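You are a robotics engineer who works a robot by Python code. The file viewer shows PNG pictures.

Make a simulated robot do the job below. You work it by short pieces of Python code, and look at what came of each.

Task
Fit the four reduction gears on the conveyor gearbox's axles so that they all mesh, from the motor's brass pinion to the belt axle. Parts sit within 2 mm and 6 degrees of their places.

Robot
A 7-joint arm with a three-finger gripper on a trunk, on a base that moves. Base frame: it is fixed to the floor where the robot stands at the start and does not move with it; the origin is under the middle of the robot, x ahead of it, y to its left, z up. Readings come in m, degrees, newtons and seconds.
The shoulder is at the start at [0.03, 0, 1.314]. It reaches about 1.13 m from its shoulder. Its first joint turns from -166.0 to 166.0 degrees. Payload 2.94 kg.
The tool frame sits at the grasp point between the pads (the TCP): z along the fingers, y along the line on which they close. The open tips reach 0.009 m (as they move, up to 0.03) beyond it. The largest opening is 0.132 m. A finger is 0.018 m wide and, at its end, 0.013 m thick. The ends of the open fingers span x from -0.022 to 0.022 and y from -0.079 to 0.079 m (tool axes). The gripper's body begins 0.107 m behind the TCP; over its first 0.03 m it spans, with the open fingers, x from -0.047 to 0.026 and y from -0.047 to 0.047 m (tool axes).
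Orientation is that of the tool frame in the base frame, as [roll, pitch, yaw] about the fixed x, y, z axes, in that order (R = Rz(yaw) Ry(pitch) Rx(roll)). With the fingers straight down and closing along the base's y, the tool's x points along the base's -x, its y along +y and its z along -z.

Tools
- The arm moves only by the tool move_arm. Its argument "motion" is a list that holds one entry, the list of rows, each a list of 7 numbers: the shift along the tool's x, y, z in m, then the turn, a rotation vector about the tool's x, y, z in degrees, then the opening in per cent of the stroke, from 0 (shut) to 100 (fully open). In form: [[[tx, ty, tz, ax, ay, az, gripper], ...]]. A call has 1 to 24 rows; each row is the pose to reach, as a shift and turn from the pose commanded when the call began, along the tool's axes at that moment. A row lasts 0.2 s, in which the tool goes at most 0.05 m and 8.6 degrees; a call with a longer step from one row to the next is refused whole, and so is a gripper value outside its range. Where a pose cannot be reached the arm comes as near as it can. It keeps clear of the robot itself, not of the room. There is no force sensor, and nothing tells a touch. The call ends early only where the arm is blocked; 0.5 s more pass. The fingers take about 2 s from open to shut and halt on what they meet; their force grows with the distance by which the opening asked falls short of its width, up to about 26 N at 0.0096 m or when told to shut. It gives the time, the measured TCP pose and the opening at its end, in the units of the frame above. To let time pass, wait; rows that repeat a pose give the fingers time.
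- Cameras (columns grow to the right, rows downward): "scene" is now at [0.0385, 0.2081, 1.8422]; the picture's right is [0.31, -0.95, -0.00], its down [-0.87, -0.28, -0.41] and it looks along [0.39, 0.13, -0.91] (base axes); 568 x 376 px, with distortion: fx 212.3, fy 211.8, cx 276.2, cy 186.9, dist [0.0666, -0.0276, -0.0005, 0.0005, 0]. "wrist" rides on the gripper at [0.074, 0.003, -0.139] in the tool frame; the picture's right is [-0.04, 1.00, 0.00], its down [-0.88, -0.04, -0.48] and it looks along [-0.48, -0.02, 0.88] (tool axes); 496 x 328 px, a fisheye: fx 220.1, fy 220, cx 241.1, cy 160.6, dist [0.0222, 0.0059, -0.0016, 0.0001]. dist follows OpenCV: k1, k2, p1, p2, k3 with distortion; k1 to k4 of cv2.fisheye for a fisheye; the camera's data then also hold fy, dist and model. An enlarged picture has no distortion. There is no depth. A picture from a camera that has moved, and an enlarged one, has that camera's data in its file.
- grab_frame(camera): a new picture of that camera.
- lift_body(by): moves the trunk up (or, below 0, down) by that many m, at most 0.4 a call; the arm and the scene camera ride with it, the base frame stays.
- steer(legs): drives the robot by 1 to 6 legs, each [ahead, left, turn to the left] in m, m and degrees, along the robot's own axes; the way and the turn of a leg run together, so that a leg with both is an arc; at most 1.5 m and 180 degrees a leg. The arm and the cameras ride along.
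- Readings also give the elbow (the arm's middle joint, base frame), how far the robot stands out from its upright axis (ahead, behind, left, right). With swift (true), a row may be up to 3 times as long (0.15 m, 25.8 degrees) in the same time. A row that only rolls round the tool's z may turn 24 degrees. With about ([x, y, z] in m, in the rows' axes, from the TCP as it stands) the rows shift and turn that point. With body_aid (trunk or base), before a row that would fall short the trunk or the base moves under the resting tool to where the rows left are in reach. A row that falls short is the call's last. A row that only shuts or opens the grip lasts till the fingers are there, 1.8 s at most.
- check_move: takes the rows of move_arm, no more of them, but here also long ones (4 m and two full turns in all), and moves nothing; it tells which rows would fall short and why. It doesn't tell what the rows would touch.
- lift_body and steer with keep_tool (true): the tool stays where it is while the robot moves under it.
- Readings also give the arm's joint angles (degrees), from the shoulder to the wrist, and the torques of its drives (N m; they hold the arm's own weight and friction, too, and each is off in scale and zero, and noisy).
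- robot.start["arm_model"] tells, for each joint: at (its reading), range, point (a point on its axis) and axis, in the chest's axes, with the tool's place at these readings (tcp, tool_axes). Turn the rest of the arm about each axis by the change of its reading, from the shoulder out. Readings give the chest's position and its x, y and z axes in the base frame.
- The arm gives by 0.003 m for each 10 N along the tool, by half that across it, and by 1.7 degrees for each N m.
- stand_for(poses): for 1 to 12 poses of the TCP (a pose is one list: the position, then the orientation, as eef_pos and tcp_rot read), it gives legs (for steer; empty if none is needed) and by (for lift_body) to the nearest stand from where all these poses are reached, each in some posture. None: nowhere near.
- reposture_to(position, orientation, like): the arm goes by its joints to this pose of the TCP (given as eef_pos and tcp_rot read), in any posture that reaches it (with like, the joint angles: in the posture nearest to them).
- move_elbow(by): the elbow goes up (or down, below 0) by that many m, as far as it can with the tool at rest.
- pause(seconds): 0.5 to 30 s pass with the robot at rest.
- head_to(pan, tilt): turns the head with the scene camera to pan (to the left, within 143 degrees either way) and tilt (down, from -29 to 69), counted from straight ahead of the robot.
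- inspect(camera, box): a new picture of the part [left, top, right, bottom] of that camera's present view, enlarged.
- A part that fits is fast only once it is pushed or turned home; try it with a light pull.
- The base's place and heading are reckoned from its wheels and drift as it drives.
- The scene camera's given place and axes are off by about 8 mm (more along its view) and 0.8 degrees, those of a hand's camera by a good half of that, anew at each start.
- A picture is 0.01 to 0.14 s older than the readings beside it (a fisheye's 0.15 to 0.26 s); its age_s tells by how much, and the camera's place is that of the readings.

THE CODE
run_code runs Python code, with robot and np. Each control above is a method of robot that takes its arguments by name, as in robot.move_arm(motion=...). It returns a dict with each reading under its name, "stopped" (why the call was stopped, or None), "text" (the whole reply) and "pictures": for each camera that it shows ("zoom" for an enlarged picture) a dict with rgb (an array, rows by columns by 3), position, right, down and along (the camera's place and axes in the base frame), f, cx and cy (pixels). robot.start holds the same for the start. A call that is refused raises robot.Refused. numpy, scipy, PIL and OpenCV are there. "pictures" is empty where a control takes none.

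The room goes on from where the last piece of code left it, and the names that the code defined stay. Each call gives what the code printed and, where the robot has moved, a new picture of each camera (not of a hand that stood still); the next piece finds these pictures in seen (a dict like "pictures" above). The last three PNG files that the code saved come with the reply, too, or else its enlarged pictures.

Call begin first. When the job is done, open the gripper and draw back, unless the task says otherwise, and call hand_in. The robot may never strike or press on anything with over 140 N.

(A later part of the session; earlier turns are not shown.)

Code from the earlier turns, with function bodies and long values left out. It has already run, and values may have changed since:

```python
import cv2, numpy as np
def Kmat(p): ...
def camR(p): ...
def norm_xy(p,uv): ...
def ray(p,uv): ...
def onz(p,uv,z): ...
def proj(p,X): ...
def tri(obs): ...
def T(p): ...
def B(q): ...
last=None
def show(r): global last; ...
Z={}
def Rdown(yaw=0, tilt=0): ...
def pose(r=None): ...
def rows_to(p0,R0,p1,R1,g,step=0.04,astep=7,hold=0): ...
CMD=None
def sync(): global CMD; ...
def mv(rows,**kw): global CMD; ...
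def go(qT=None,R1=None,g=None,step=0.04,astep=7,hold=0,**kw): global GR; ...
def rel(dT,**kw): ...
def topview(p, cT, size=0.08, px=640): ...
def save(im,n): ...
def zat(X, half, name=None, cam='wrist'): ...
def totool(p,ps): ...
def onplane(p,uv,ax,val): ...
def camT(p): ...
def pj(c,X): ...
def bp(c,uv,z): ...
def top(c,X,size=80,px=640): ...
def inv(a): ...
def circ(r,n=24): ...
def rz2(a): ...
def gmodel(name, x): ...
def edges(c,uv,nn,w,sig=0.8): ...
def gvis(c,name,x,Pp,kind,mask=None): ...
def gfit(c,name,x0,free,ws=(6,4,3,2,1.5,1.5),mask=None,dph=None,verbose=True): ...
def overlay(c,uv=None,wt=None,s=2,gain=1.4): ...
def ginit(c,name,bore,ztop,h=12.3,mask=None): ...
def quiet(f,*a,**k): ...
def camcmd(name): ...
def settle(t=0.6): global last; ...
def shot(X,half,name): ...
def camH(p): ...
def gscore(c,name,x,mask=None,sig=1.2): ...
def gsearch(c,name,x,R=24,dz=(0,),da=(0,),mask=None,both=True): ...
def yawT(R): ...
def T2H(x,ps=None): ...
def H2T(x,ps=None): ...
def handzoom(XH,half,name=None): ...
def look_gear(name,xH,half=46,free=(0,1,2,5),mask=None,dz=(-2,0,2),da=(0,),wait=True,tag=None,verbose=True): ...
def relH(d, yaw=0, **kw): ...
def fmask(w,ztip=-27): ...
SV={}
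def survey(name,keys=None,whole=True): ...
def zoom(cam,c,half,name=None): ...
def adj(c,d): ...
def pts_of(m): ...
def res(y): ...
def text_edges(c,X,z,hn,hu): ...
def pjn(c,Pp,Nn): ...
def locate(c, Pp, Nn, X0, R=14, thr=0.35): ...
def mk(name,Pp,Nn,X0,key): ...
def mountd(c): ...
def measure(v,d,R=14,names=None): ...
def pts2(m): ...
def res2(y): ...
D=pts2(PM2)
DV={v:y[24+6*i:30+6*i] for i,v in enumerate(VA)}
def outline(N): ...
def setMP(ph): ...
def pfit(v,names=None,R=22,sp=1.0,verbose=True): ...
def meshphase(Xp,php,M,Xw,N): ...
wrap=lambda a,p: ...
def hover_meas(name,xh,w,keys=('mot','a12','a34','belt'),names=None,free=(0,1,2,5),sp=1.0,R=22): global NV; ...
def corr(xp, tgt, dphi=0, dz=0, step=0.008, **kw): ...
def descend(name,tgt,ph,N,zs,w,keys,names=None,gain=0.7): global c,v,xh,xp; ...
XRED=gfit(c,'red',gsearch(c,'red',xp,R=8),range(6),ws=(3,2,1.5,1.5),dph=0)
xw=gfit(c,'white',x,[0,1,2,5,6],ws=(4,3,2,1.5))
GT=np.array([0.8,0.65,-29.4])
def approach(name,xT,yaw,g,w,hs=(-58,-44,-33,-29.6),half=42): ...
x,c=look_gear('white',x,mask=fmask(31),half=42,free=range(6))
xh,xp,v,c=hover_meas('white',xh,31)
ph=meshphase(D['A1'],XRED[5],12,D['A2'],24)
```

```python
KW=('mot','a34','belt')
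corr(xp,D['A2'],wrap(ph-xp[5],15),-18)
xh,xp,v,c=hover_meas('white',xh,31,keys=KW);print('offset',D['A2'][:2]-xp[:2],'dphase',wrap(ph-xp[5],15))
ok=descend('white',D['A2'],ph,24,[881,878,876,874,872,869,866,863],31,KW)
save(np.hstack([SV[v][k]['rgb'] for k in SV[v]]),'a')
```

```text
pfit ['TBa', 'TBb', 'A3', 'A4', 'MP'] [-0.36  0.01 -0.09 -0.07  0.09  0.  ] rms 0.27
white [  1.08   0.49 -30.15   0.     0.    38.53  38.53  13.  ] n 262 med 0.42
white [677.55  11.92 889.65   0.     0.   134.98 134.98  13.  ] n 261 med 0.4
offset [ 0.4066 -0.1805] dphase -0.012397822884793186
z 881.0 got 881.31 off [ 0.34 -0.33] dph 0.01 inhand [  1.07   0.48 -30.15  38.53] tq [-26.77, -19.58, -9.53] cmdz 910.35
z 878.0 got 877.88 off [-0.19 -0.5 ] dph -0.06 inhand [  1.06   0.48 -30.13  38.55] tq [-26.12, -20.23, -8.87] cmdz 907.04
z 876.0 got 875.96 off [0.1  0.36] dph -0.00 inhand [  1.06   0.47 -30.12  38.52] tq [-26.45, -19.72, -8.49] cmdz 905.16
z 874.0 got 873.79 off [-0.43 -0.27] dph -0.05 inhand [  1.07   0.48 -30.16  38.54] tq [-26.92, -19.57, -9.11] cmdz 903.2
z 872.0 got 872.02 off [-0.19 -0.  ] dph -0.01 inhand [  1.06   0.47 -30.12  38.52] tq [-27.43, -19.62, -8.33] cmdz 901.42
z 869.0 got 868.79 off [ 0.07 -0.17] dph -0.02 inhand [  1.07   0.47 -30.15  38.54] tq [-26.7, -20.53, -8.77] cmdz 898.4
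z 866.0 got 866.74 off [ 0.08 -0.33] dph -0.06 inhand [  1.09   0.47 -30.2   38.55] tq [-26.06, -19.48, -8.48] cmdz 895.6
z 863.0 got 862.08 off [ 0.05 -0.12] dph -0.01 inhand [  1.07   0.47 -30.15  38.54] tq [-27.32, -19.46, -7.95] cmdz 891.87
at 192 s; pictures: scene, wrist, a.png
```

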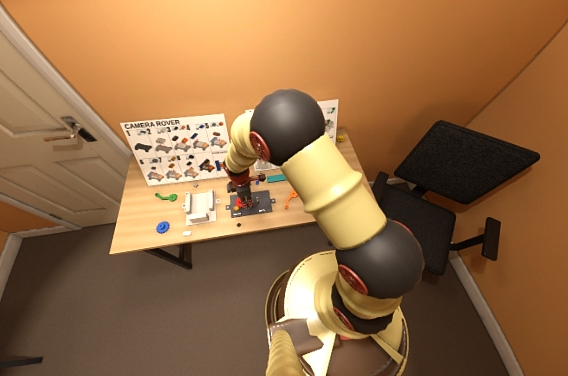

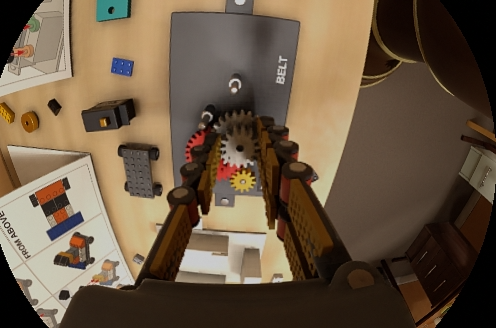

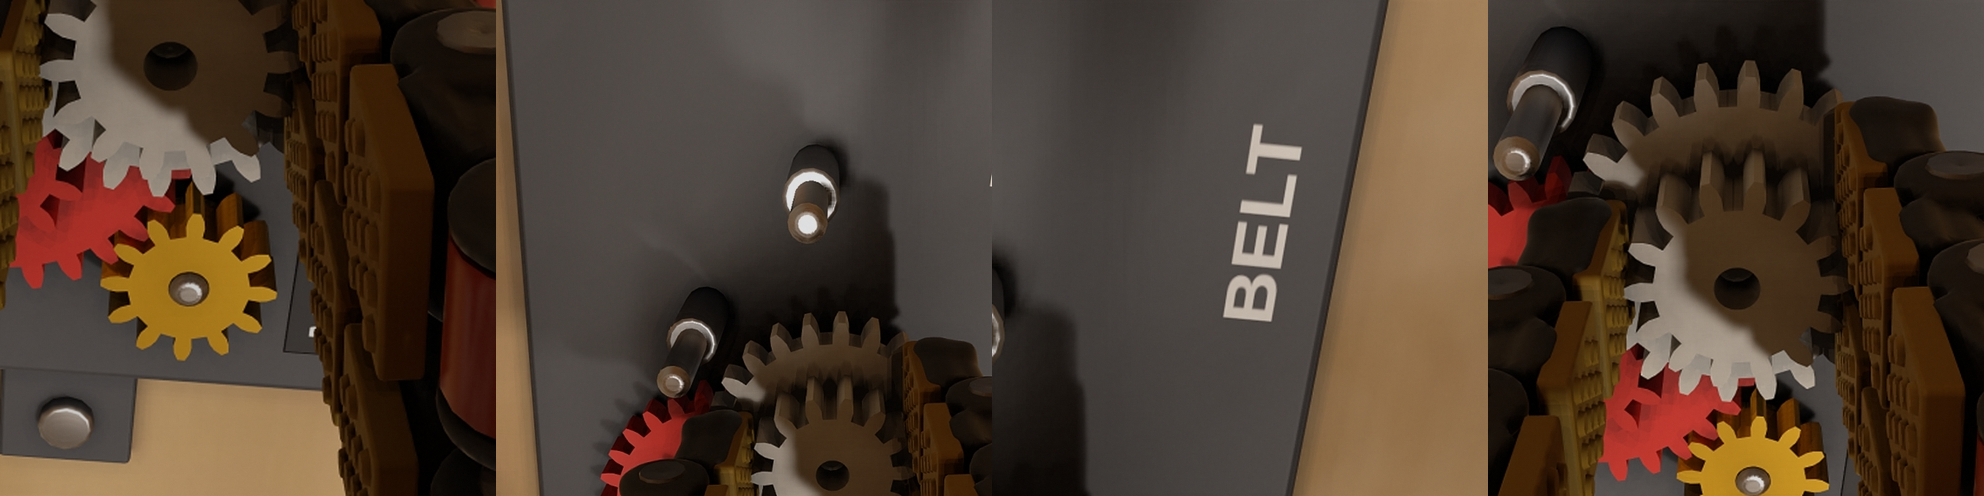

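```python
ok=descend('white',D['A2'],ph,24,[860.5,858.5,856,853.5,851.8,850.3],31,KW,gain=0.4)
save(np.hstack([SV[v][k]['rgb'] for k in SV[v]]),'a')
```

```text
z 860.5 got 861.32 off [ 0.08 -0.23] dph -0.03 inhand [  1.07   0.47 -30.15  38.54] tq [-27.35, -19.75, -7.66] cmdz 890.29
z 858.5 got 858.41 off [0.09 0.01] dph 0.43 inhand [  1.07   0.47 -30.14  38.55] tq [-26.85, -20.22, -8.2] cmdz 887.47
z 856.0 got 856.34 off [0.08 0.18] dph 0.09 inhand [  1.06   0.47 -30.14  38.55] tq [-26.76, -18.49, -6.53] cmdz 885.06
z 853.5 got 854.15 off [0.05 0.12] dph 0.08 inhand [  1.06   0.46 -30.11  38.54] tq [-26.33, -18.58, -6.82] cmdz 882.21
z 851.8 got 851.56 off [-0.12  0.16] dph 0.15 inhand [  1.05   0.48 -30.11  38.54] tq [-25.34, -18.44, -7.7] cmdz 879.86
z 850.3 got 851.50 off [-0.12  0.09] dph 0.12 inhand [  1.04   0.48 -30.11  38.56] tq [-25.68, -18.77, -8.02] cmdz 878.6
halt
at 199 s; pictures: scene, wrist, a.png
```

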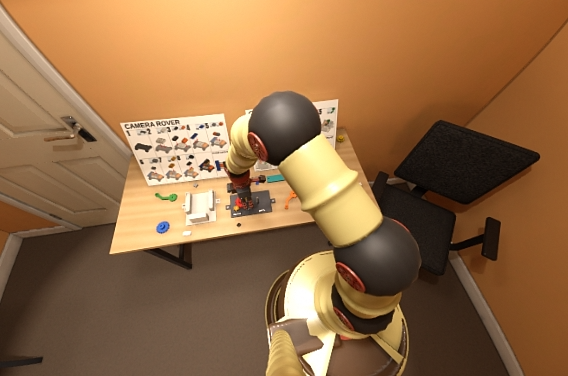

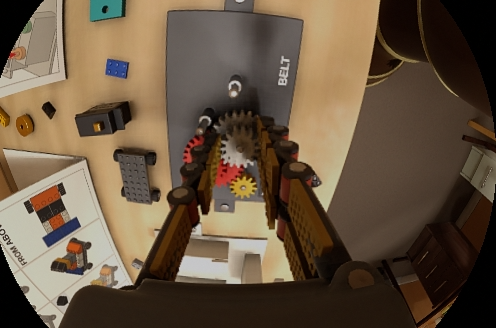

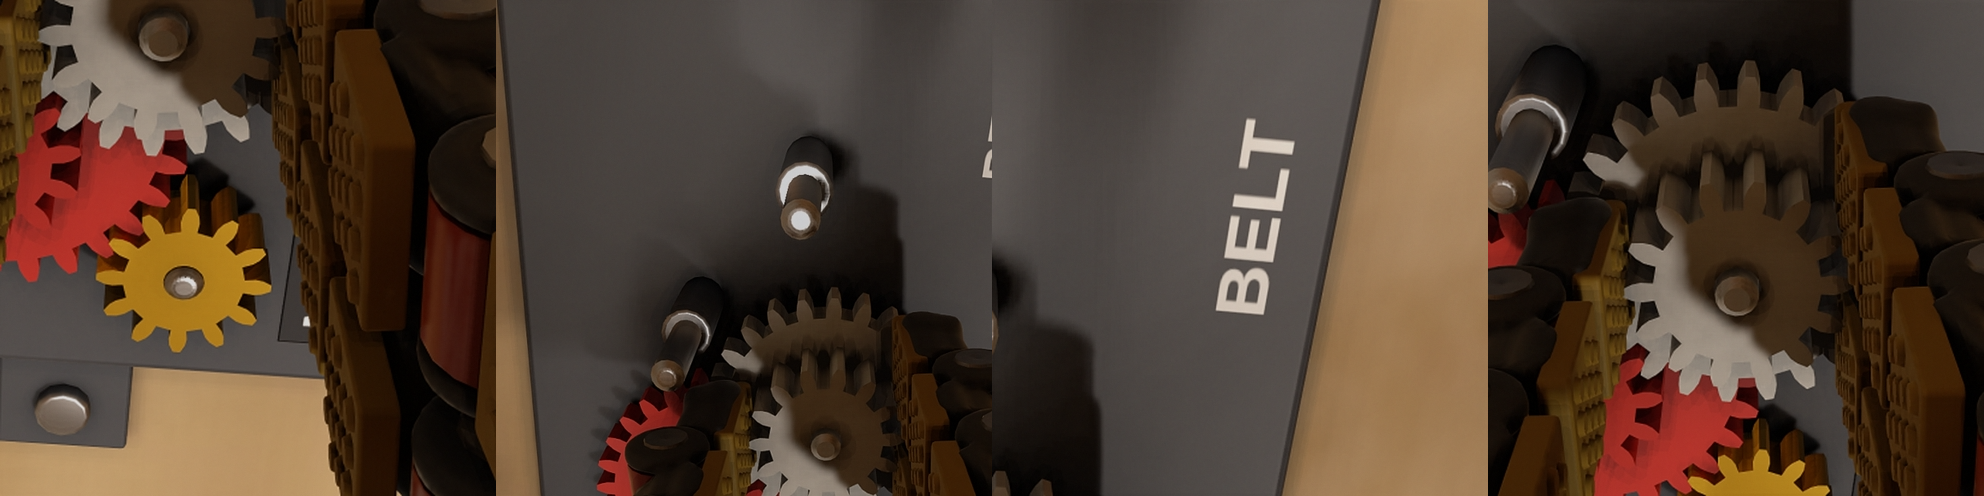

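```python
quiet(rel,[0,0,0.002])
r=mv([[0,0,0,0,0,0,30]]*3);GR=30
quiet(rel,[0,0,0.02],step=0.005);quiet(rel,[0,0,0.04],step=0.02)
quiet(go,[0.75,0.01,0.95],Rdown(0),g=60,astep=7)
o=survey('k2');d,ms=pfit('k2',['TMa','TMb','TBa','TBb','MP','A3','A4'])
c=adj(camT(zat(B(D['C2']/1000+[0.008,0.01,0.01]),56)),d)
XWH=gfit(c,'white',gsearch(c,'white',xp,R=8),range(6),ws=(3,2,1.5,1.5),dph=0);im1=overlay(c,gain=1)
gfit(c,'red',XRED,[0,1,2,5],ws=(3,2,1.5,1.5),dph=0)
save(im1,'a')
```

```text
t 200.4 stop None pos [0.5853, 0.3419, 0.8804] T [0.6778 0.0105 0.8804] rot [179.8, 0.0, -54.5] w 0.0403
   meas-cmd mm (T) [-0.4176 -0.068  -0.202 ] deg [-0.1164  0.1626 -0.2044]
pfit ['TMa', 'TMb', 'TBa', 'TBb', 'A3', 'A4', 'MP'] [ 0.19  0.05  0.13 -0.02  0.07 -0.06] rms 0.33
white [677.92  11.34 852.    -0.13   0.14 134.74 134.74  13.  ] n 477 med 0.21
red [701.4   38.73 840.89  -0.06   0.22  12.2   12.2   13.  ] n 436 med 0.21
at 207 s; pictures: scene, wrist, a.png
```

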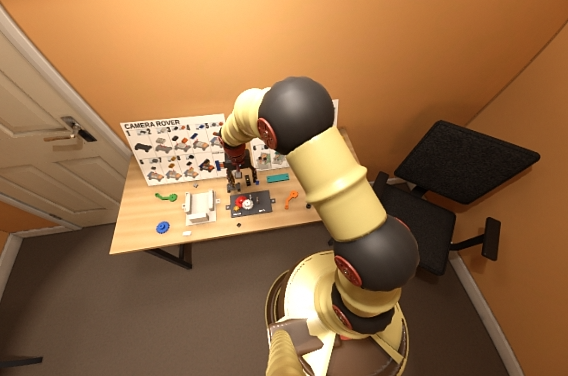

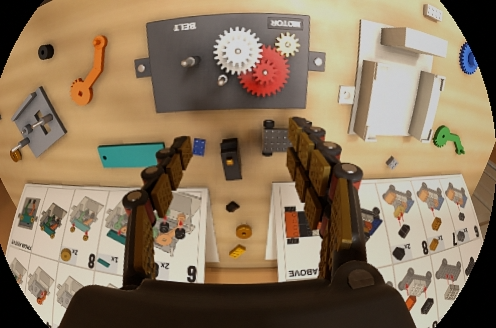

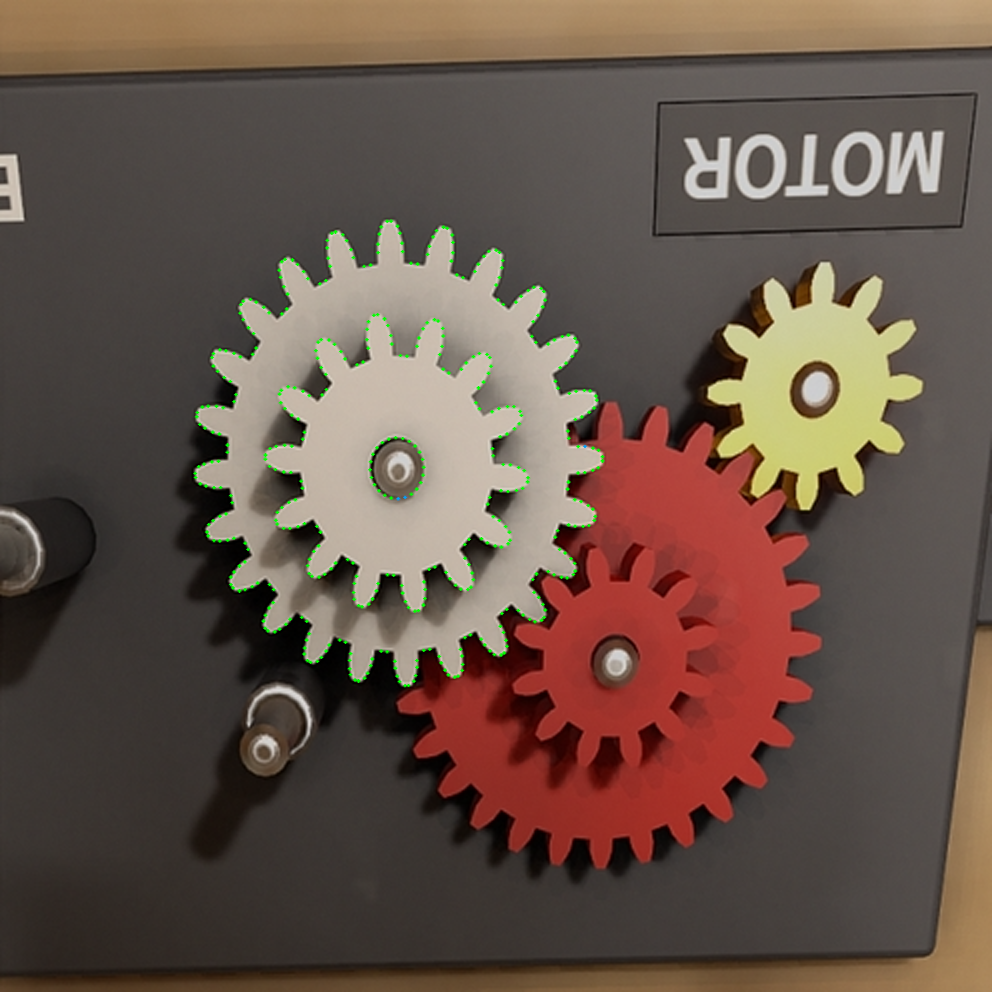

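```python
quiet(go,[0.68,-0.05,1.03],Rdown(0))
quiet(go,[0.68,-0.45,1.05],Rdown(0),g=45)
r=robot.steer(legs=[[0.055,-0.085,0]]);print(r['text']);last=r;settle();sync()
print(T(CMD[0]),T(np.r_[last['robot x, y, heading'][:2],0]))
quiet(go,[0.80,-0.56,1.12],Rdown(0,15));settle()
wa=robot.grab_frame(camera='wrist')['pictures']['wrist'];print(last['joint angles'])
quiet(go,[0.80,-0.48,1.14],Rdown(0,25));settle()
wb=robot.grab_frame(camera='wrist')['pictures']['wrist'];print(last['joint angles'])
save(np.hstack([cv2.resize(w['rgb'],None,fx=2,fy=2,interpolation=cv2.INTER_CUBIC) for w in(wa,wb)]),'a')
```

```text
time: 213.3
eef_pos: [0.9046, -0.107, 1.0491]
tcp_rot: [179.9, 0.2, -150.5]
gripper_width: 0.0587
joint angles: [25.6, 2.2, 31.1, 101.6, 0.3, 44.9, -25.7]
joint torques: [-3.1, -22.66, -19.51, -11.03, 0.59, -0.51, 0.25]
elbow: [0.5783, -0.1288, 1.5812]
trunk travel left (down, up): [-0.258, 0.282]
robot x, y, heading: [0.3862, -0.1577, 29.9]
stands out: [0.539, 0.278, 0.273, 0.272]
chest position: [0.3908, -0.1566, 1.1936]
chest axes: [[0.8692, 0.4945, -0.0036], [-0.4945, 0.8692, 0.0006], [0.0034, 0.0013, 1.0]]
head pan, tilt: [-10.0, 60.0]
[ 0.7358 -0.5369  1.049 ] [ 0.2589 -0.3268  0.    ]
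[28.1, -0.7, 28.9, 98.5, 11.1, 40.4, -35.6]
[21.3, -11.5, 31.8, 108.2, 18.1, 28.9, -35.2]
at 218 s; pictures: scene, wrist, a.png
```

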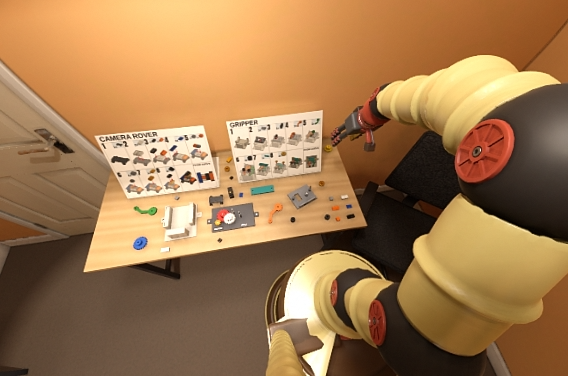

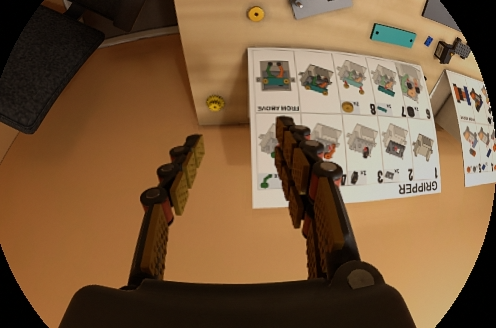

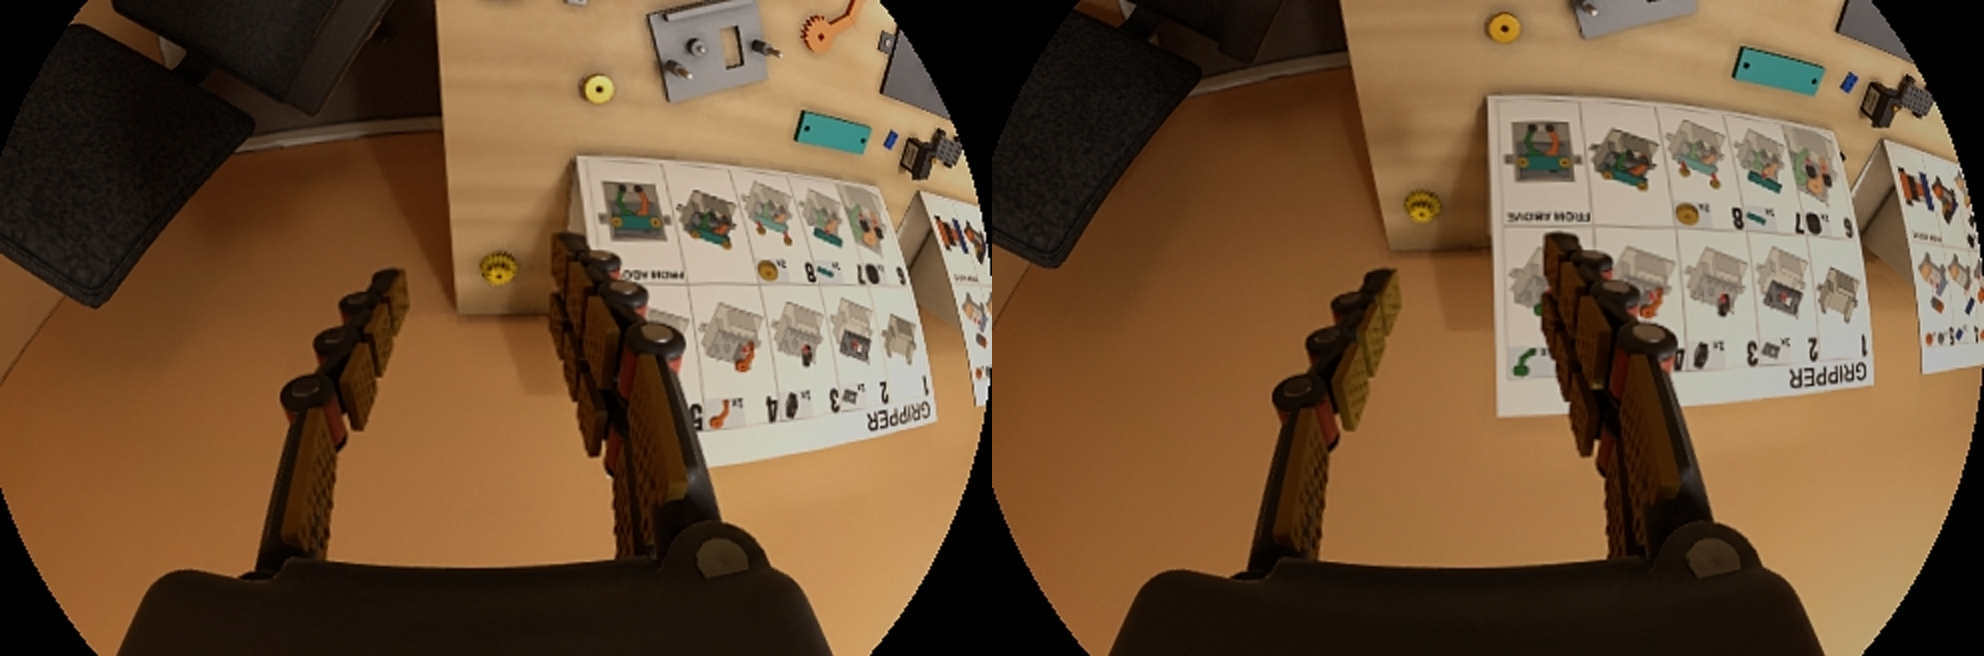

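```python
quiet(go,[0.76,-0.66,1.16],Rdown(0,25));settle()
wc=robot.grab_frame(camera='wrist')['pictures']['wrist']
print('top corner along ray', [T(onz(wb,(252.7,208),z)) for z in(1.05,1.064,1.08)])
print('bottom',T(tri([(wa,(288,78)),(wb,(247.5,48))])[0]),'yellow',T(tri([(wa,(249.5,135.5)),(wb,(215,104))])[0]))
print('table corner',T(onz(wa,(229,156),0.821)),T(onz(wb,(199.5,124.5),0.821)))
hs=zat(CMD[0]+CMD[1].apply([0,0,-0.13]),55,cam='scene')
save(cv2.resize(wc['rgb'],None,fx=3,fy=3,interpolation=cv2.INTER_CUBIC),'a');save(hs['rgb'],'b')
```

```text
top corner along ray [array([ 1.0878, -0.4633,  1.05  ]), array([ 1.0565, -0.4641,  1.064 ]), array([ 1.0207, -0.465 ,  1.08  ])]
bottom [ 0.866  -0.4616  0.815 ] yellow [ 1.0109 -0.5434  0.8131]
table corner [ 1.0683 -0.5966  0.821 ] [ 1.0684 -0.5914  0.821 ]
at 221 s; pictures: scene, wrist, a.png, b.png
```

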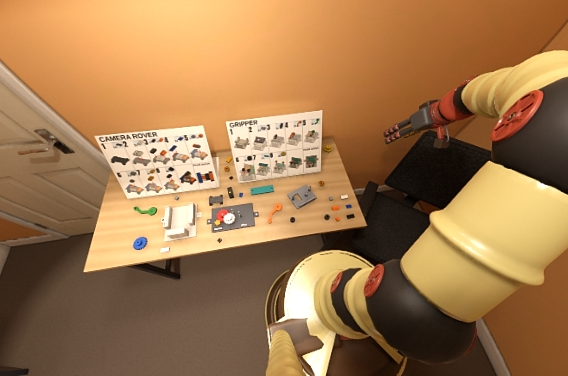

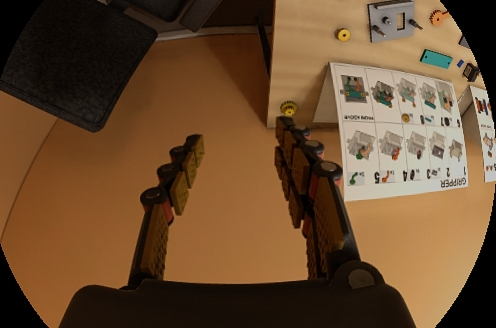

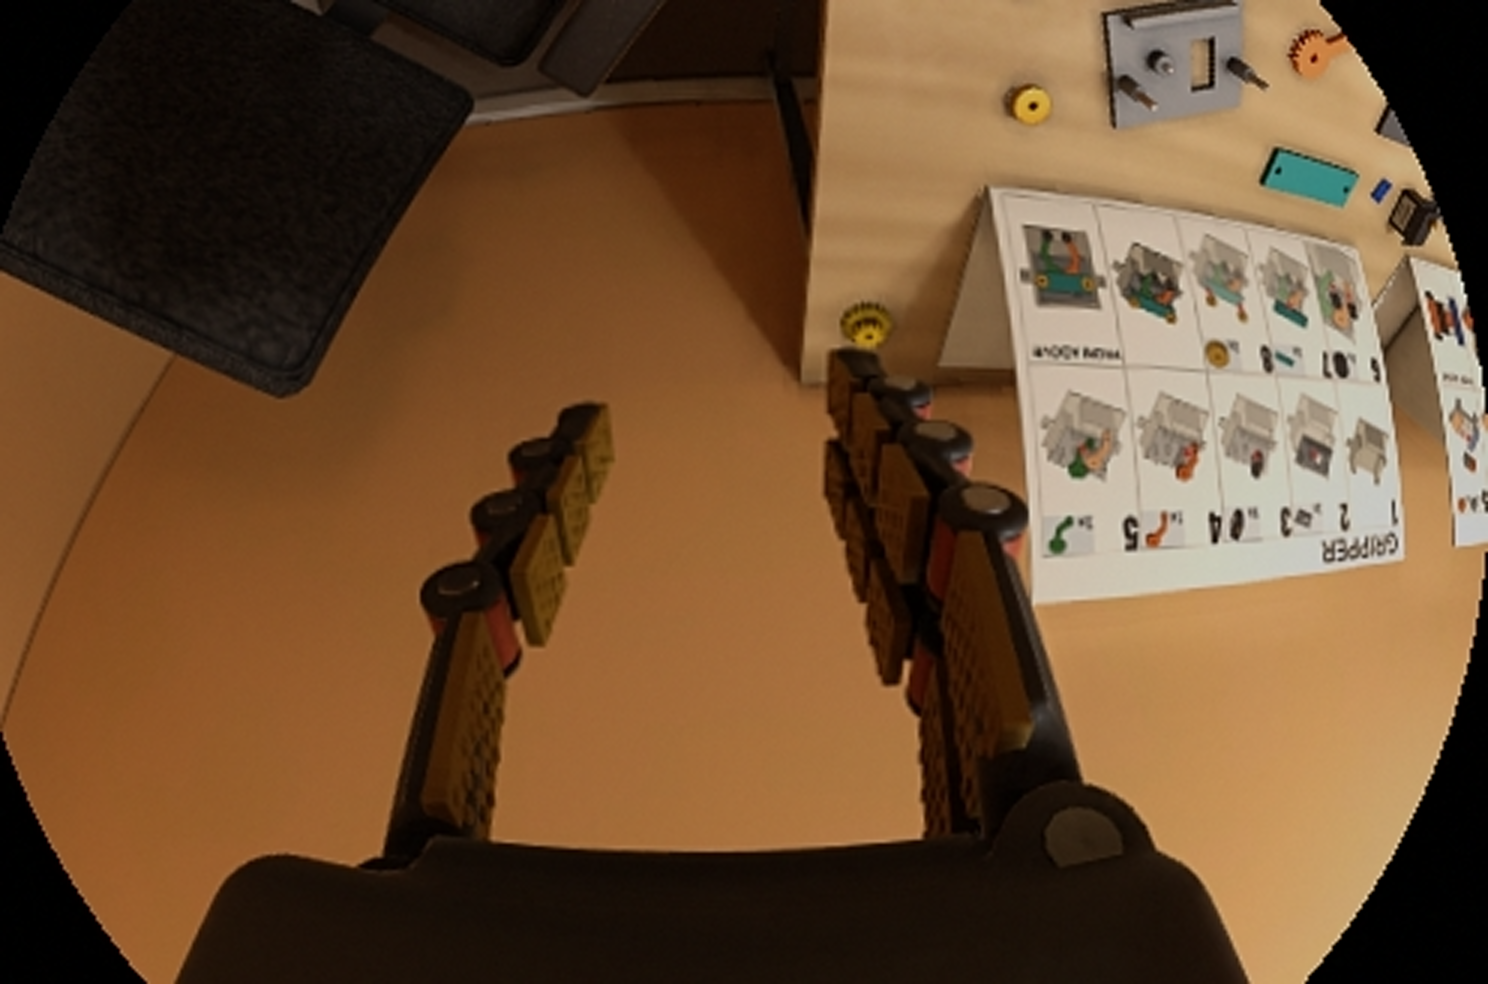

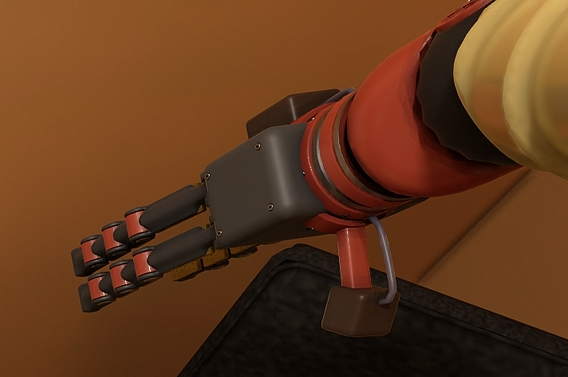

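```python
X,e=tri([(wb,(252.7,208)),(wc,(344.5,201))]);print('sign top',T(X),e)
quiet(go,[0.80,-0.56,1.12],Rdown(0,10))
quiet(go,[0.86,-0.555,1.0],Rdown(0),g=36)
rows=rows_to(*CMD,B([0.998,-0.543,0.93]),Rdown(0),GR,step=0.05)+rows_to(*CMD,B([0.998,-0.543,0.857]),Rdown(0),GR,step=1)
print(robot.check_move(motion=[rows])['text'])
quiet(go,[0.94,-0.55,0.94],step=0.02);settle();print(last['joint angles'],last['elbow'])
c=camT(zat(B([0.998,-0.542,0.833]),32))
x=np.r_[998,-542,829.2,0,0,0,0,13.]
x=gsearch(c,'yel',x,R=50,da=np.arange(0,90,2))
xy=gfit(c,'yel',x,[0,1,2,5,6],ws=(4,3,2,1.5));gfit(c,'yel',xy,range(8),ws=(2,1.5))
save(overlay(c,gain=1.3),'a')
```

```text
sign top [ 1.0094 -0.4653  1.0846] [0.0004318805776754361, 0.0004318805776756036]
every row is in reach
[19.2, 34.2, 26.7, 69.9, 0.1, 48.7, -18.9] [0.7466, -0.0815, 1.4525]
yel [ 999.31 -541.76  828.35    0.      0.     28.29   28.29   13.  ] n 363 med 0.29
yel [ 999.14 -541.75  828.6     0.12    0.54   28.33   28.32   12.92] n 363 med 0.27
at 226 s; pictures: scene, wrist, a.png
```

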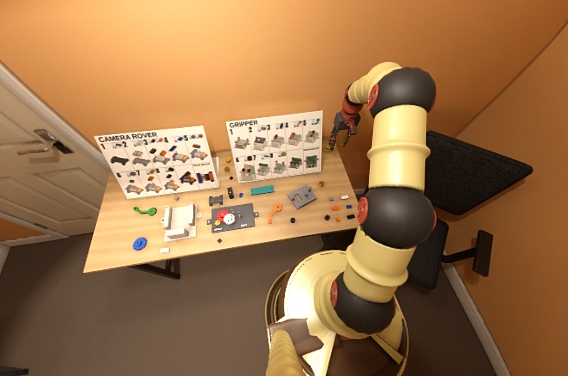

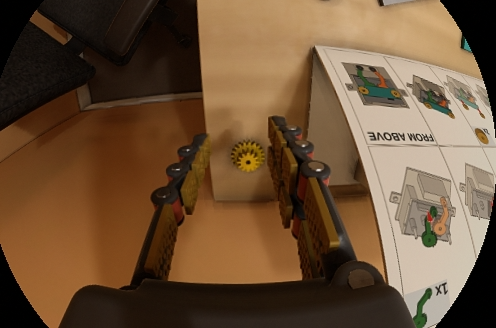

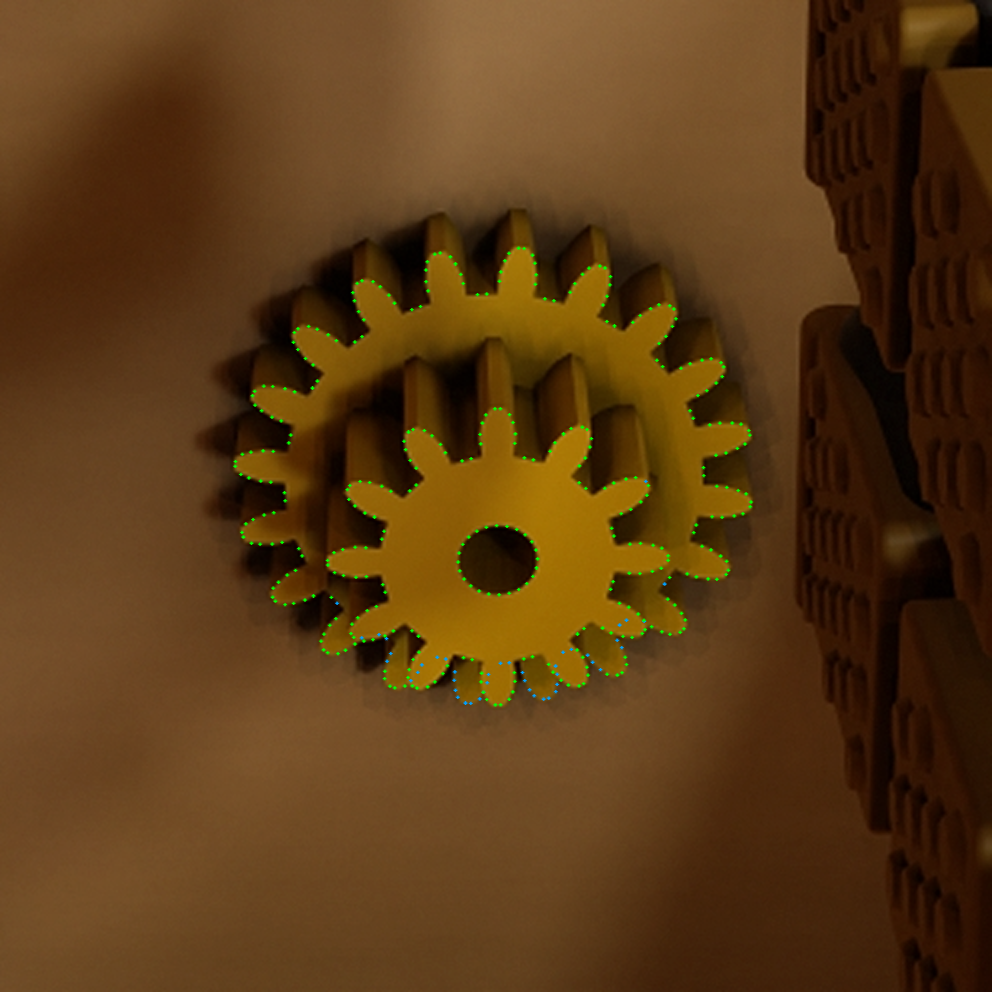

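```python
xy[5]=xy[6]=28.3
x,c=approach('yel',xy,-1.7,28,37,hs=(-75,-50),half=40)
print(last['joint angles'],last['joint torques'])
sz=zat(B([1.0,-0.5,1.0]),32,cam='scene')
save(overlay(c,gain=1.3),'a');save(sz['rgb'],'b')
```

```text
seen [   0.74   -0.91 -110.48   30.1 ] move [ -0.06  -1.56 -35.48]
seen [  0.33   1.14 -75.69  30.12] move [ -0.47   0.49 -25.69]
yel [  1.35   0.5  -50.07   0.     0.    30.08  30.08  13.  ] n 344 med 0.38
[17.3, 47.0, 23.5, 58.7, 0.2, 50.5, -15.3] [-3.58, -38.92, -24.92, -11.24, 0.44, -0.41, 0.25]
at 234 s; pictures: scene, wrist, a.png, b.png
```

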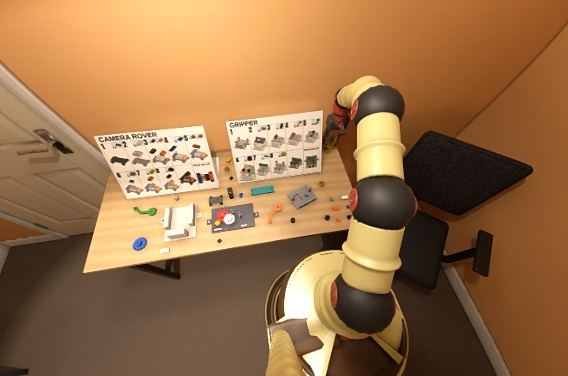

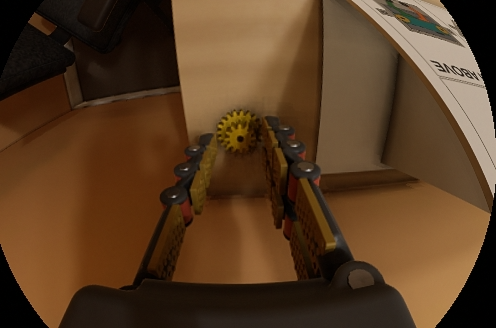

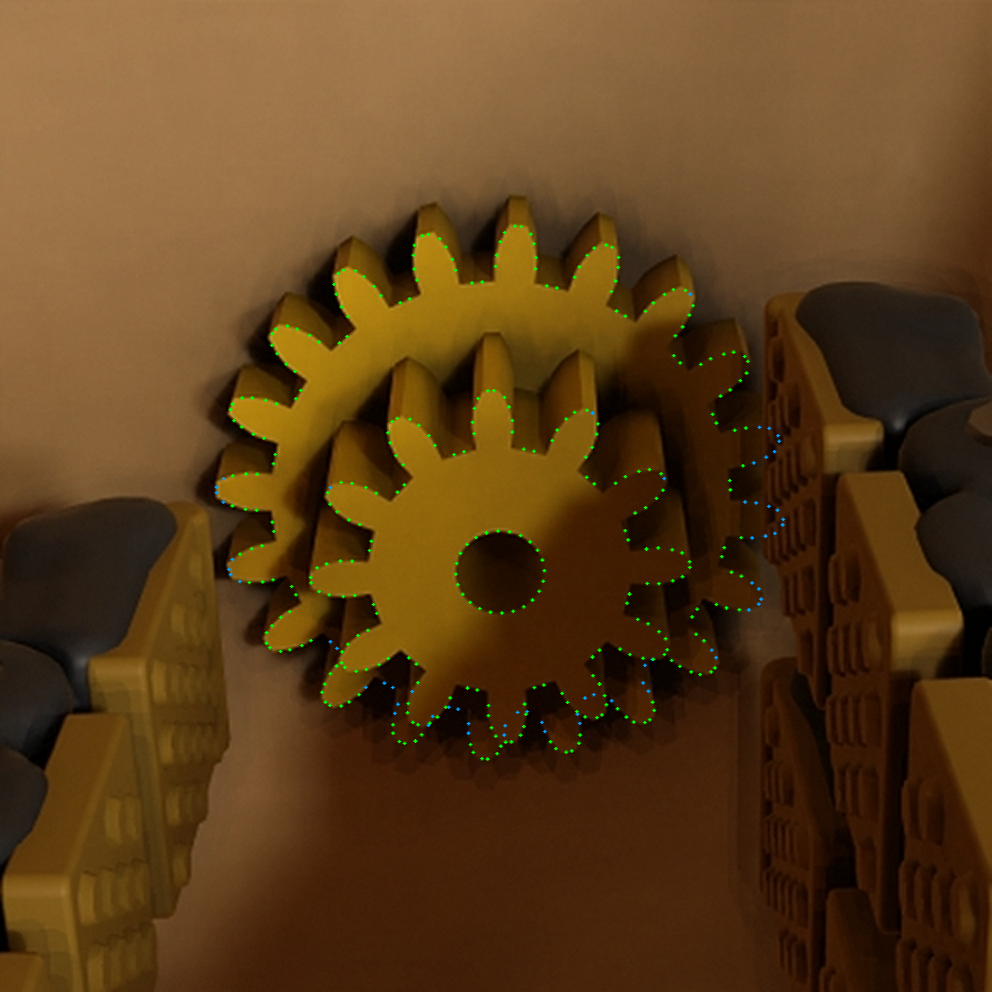

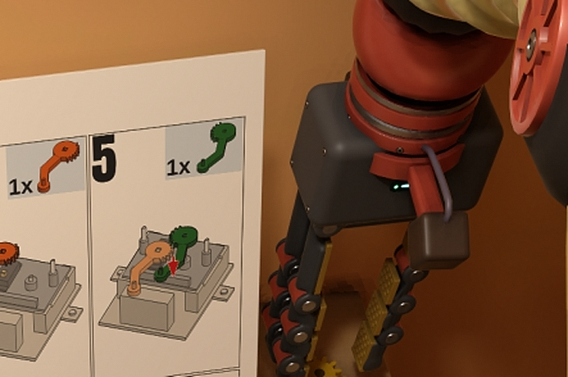

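```python
for z in (-38,-32):
    d=x[:3]-np.r_[GT[:2],z];quiet(relH,d,step=0.005);x[:3]-=d
    x,c=look_gear('yel',x,half=40,mask=fmask(37))
r=mv([[0,0,0,0,0,0,23]]);r=mv([[0,0,0,0,0,0,10]]*4);GR=10
x,c=look_gear('yel',x,mask=fmask(27),half=40,free=range(6))
quiet(rel,[0,0,0.02],step=0.007)
x,c=look_gear('yel',x,mask=fmask(27),half=40,free=range(6));xh=x;print(last['gripper_width'])
save(overlay(c,gain=1.3),'a')
```

```text
yel [  1.1    0.61 -37.68   0.     0.    30.12  30.12  13.  ] n 315 med 0.34
yel [  0.74   0.87 -32.75   0.     0.    30.13  30.13  13.  ] n 300 med 0.34
t 237.5 stop None pos [1.137, 0.0171, 0.8631] T [ 0.999  -0.5433  0.8631] rot [179.9, -0.1, -152.3] w 0.0298
   meas-cmd mm (T) [-0.6293 -0.2371  2.0211] deg [ 0.0421  0.135  -0.0001]
t 239.1 stop None pos [1.1367, 0.0168, 0.8632] T [ 0.9986 -0.5434  0.8632] rot [179.8, -0.1, -152.3] w 0.0256
   meas-cmd mm (T) [-1.0379 -0.3512  2.1211] deg [ 0.1306  0.1815 -0.0002]
yel [  1.04   0.6  -32.57  -0.39   0.33  29.75  29.75  13.  ] n 229 med 0.34
yel [  1.12   0.6  -32.73  -0.36   0.23  29.79  29.79  13.  ] n 230 med 0.33
0.0256
at 241 s; pictures: scene, wrist, a.png
```

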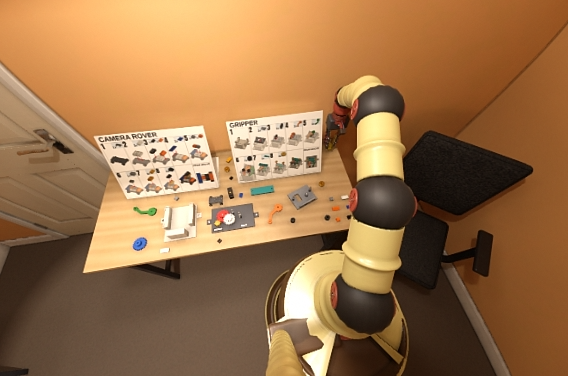

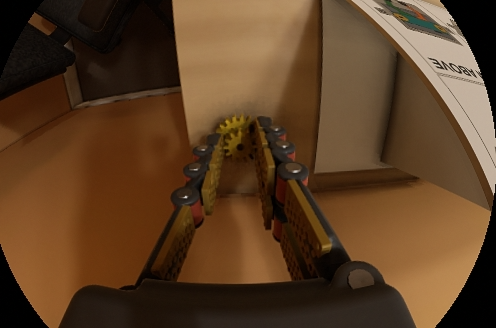

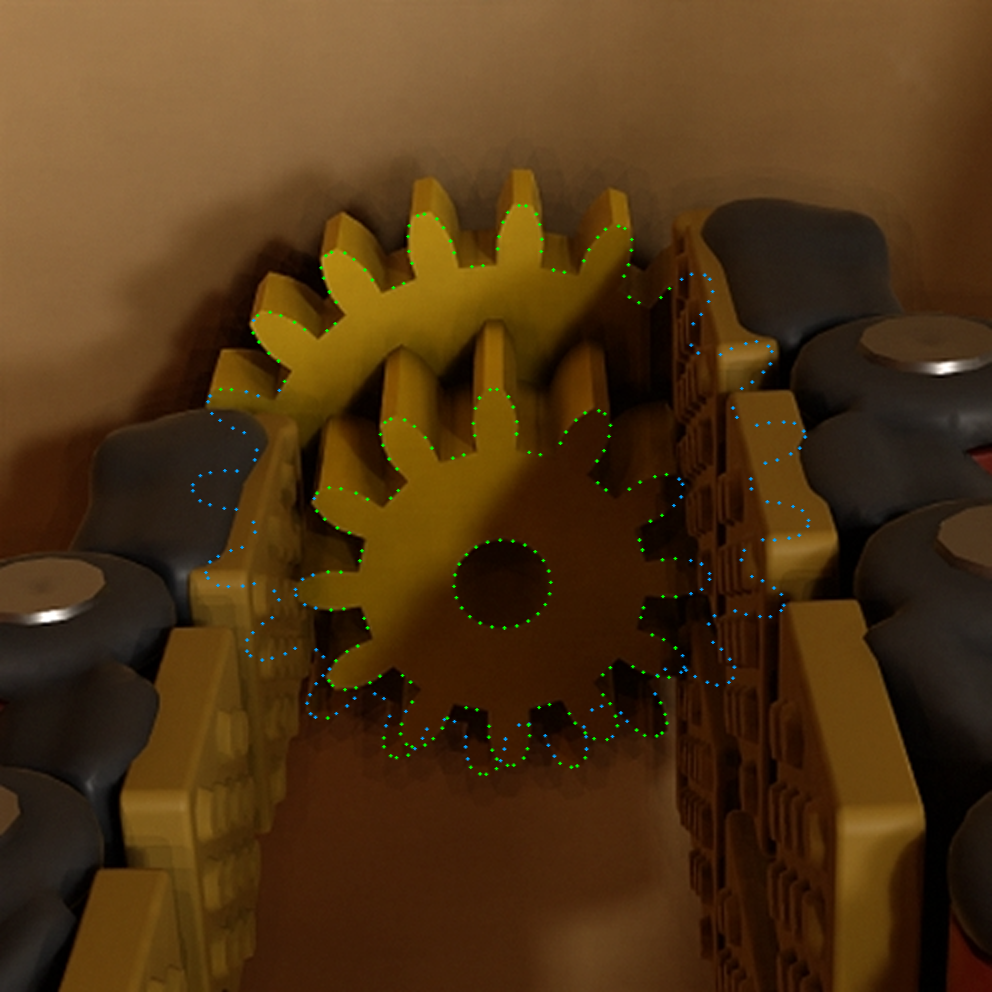

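```python
quiet(go,[0.94,-0.555,0.93],step=0.02)
quiet(go,[0.78,-0.555,0.97],step=0.03)
quiet(go,[0.68,-0.42,0.98],step=0.03)
quiet(go,[0.70,0.0,0.97],Rdown(0),step=0.03)
quiet(go,[0.76,0.0,0.955],step=0.03);print(last['joint angles'])
o=survey('k3');d,ms=pfit('k3',['TMa','TMb','TBa','TBb','MP','A3','A4'],R=45,sp=5)
c=adj(camT(zat(B(D['C2']/1000+[0.008,0.01,0.01]),56)),d)
XWH=gfit(c,'white',XWH,range(6),ws=(3,2,1.5,1.5),dph=0);save(overlay(c,gain=1),'a')
```

```text
[-34.6, 17.5, 33.7, 88.4, 0.0, 40.1, 34.7]
pfit ['TMa', 'TMb', 'TBa', 'TBb', 'A3', 'A4', 'MP'] [-0.1   1.84 -0.7  -0.18  0.07  0.04] rms 0.38
white [677.9   11.43 852.03  -0.23   0.05 134.78 134.78  13.  ] n 480 med 0.22
at 253 s; pictures: scene, wrist, a.png
```

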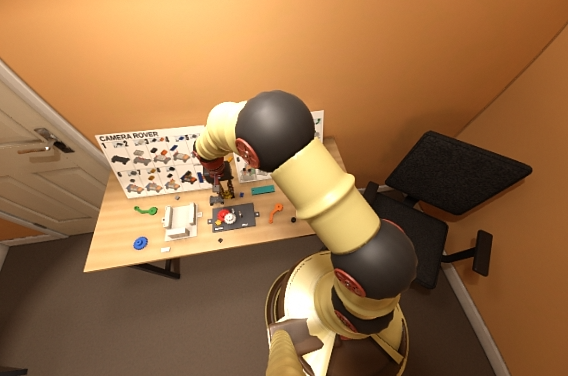

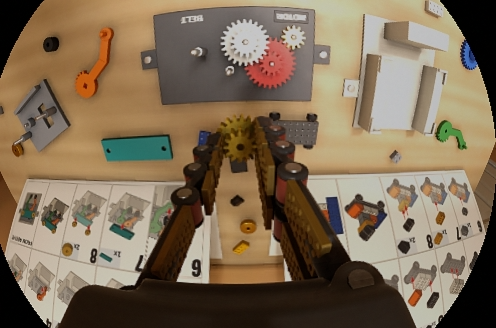

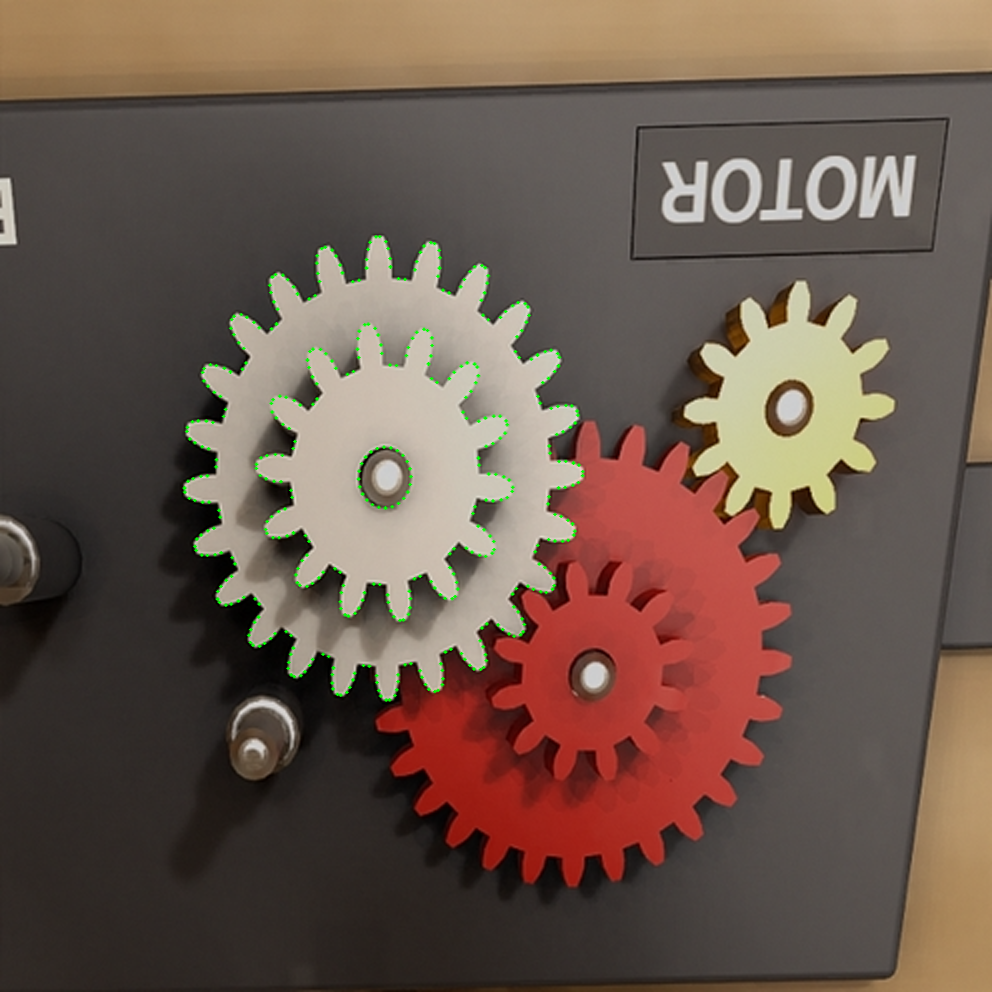

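```python
PRI=np.array([0,1.3,-0.4])
quiet(go,[0.707,-0.006,0.955],Rdown(-77),step=0.02,astep=5)
quiet(go,[0.707,-0.006,0.94],step=0.02);print(last['joint angles'])
xh[3:5]=0
KY=('mot','a34')
xh,xp,v,c=hover_meas('yel',xh,27,keys=KY,names=['TMa','TMb','MP','A4'],sp=1.5)
ph=meshphase(XWH[:2]*0.5+D['A2'][:2]*0.5,XWH[5],14,D['A3'],20)
print('offset',D['A3'][:2]-xp[:2],'dphase',wrap(ph-xp[5],18))
save(np.hstack([SV[v][k]['rgb'] for k in SV[v]]),'a')
```

```text
[-37.4, 13.3, 36.6, 94.6, 0.1, 35.4, 114.2]
pfit ['TMa', 'TMb', 'MP'] [ 0.21 -1.35  0.38 -0.03 -0.    0.  ] rms 0.04
yel [  1.22   0.68 -32.73   0.     0.    29.86  29.86  13.  ] n 229 med 0.33
yel [707.99  -2.9  907.     0.     0.   -46.49 -46.49  13.  ] n 223 med 0.38
offset [-0.8605 -2.788 ] dphase -0.8876942700305221
at 258 s; pictures: scene, wrist, a.png
```

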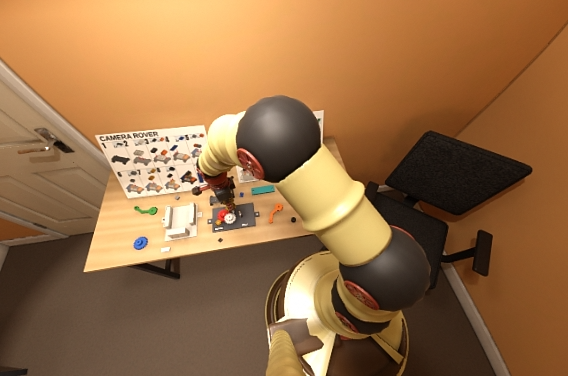

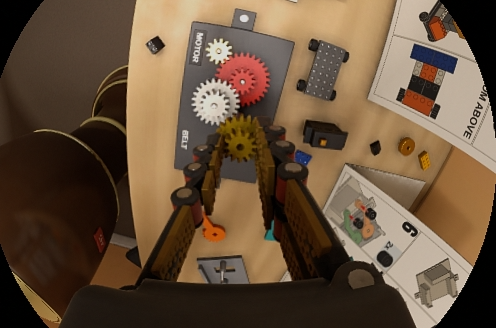

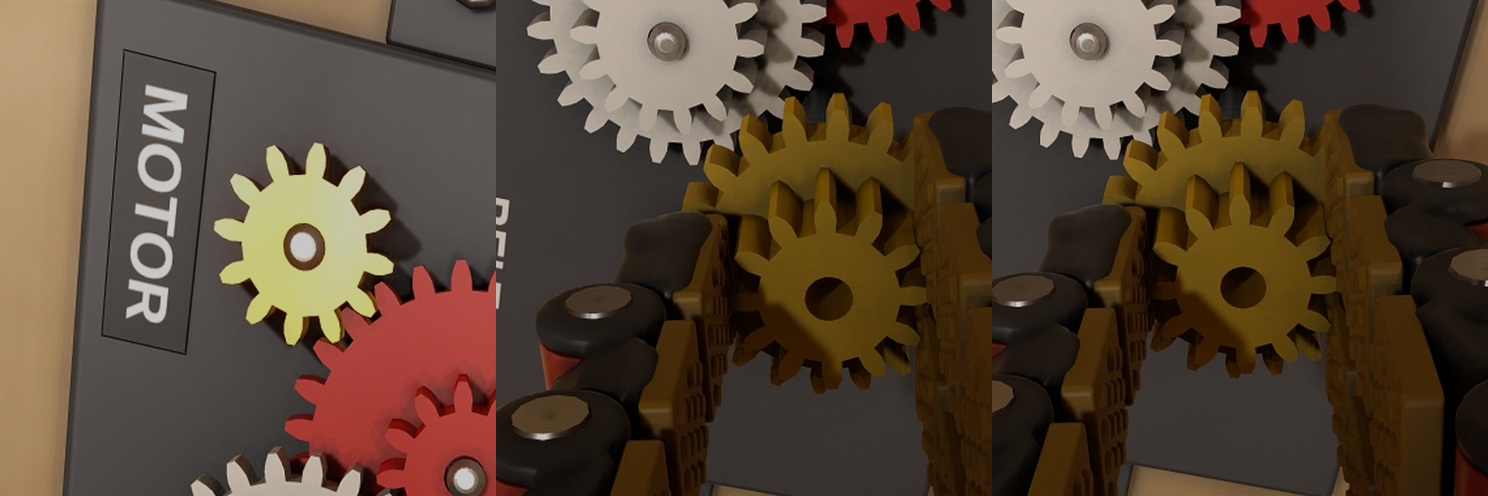

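```python
KY=('mot','a12','belt')
corr(xp,D['A3'],wrap(ph-xp[5],18),-8)
xh,xp,v,c=hover_meas('yel',xh,27,keys=KY);print('offset',D['A3'][:2]-xp[:2],'dphase',wrap(ph-xp[5],18))
corr(xp,D['A3'],wrap(ph-xp[5],18),890-xp[2])
xh,xp,v,c=hover_meas('yel',xh,27,keys=KY);print('offset',D['A3'][:2]-xp[:2],'dphase',wrap(ph-xp[5],18))
cw=adj(SV[v]['a12'],DV[v]);gfit(cw,'white',XWH,[0,1,2,5],ws=(3,2,1.5),dph=0)
gfit(c,'yel',xp,range(6),ws=(2,1.5,1.5),dph=0,mask=fmask(27)(camH(Z[v+'g'])))
save(np.hstack([SV[v][k]['rgb'] for k in SV[v]]),'a');save(overlay(c,gain=1.8),'b')
```

```text
pfit ['TMa', 'TMb', 'TBa', 'TBb', 'A1', 'A2', 'MP'] [ 0.61 -0.85  0.94 -0.03 -0.09 -0.05] rms 0.35
yel [  1.23   0.69 -32.75   0.     0.    29.84  29.84  13.  ] n 227 med 0.31
yel [706.91  -6.58 899.22   0.     0.   -47.81 -47.81  13.  ] n 226 med 0.33
offset [0.2186 0.8967] dphase 0.43357537380546773
pfit ['TMa', 'TMb', 'TBa', 'TBb', 'A1', 'A2', 'MP'] [-1.24 -0.18 -0.58  0.04 -0.07  0.05] rms 0.59
yel [  1.2    0.69 -32.69   0.     0.    29.87  29.87  13.  ] n 227 med 0.3
yel [706.58  -5.48 890.16   0.     0.   -47.2  -47.2   13.  ] n 221 med 0.37
offset [ 0.5423 -0.2024] dphase -0.17501362342918014
white [677.97  11.35 851.98  -0.23   0.05 134.8  134.8   13.  ] n 439 med 0.35
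yel [706.46  -5.57 890.03  -0.12   0.75 -47.48 -47.48  13.  ] n 228 med 0.29
at 261 s; pictures: scene, wrist, a.png, b.png
```

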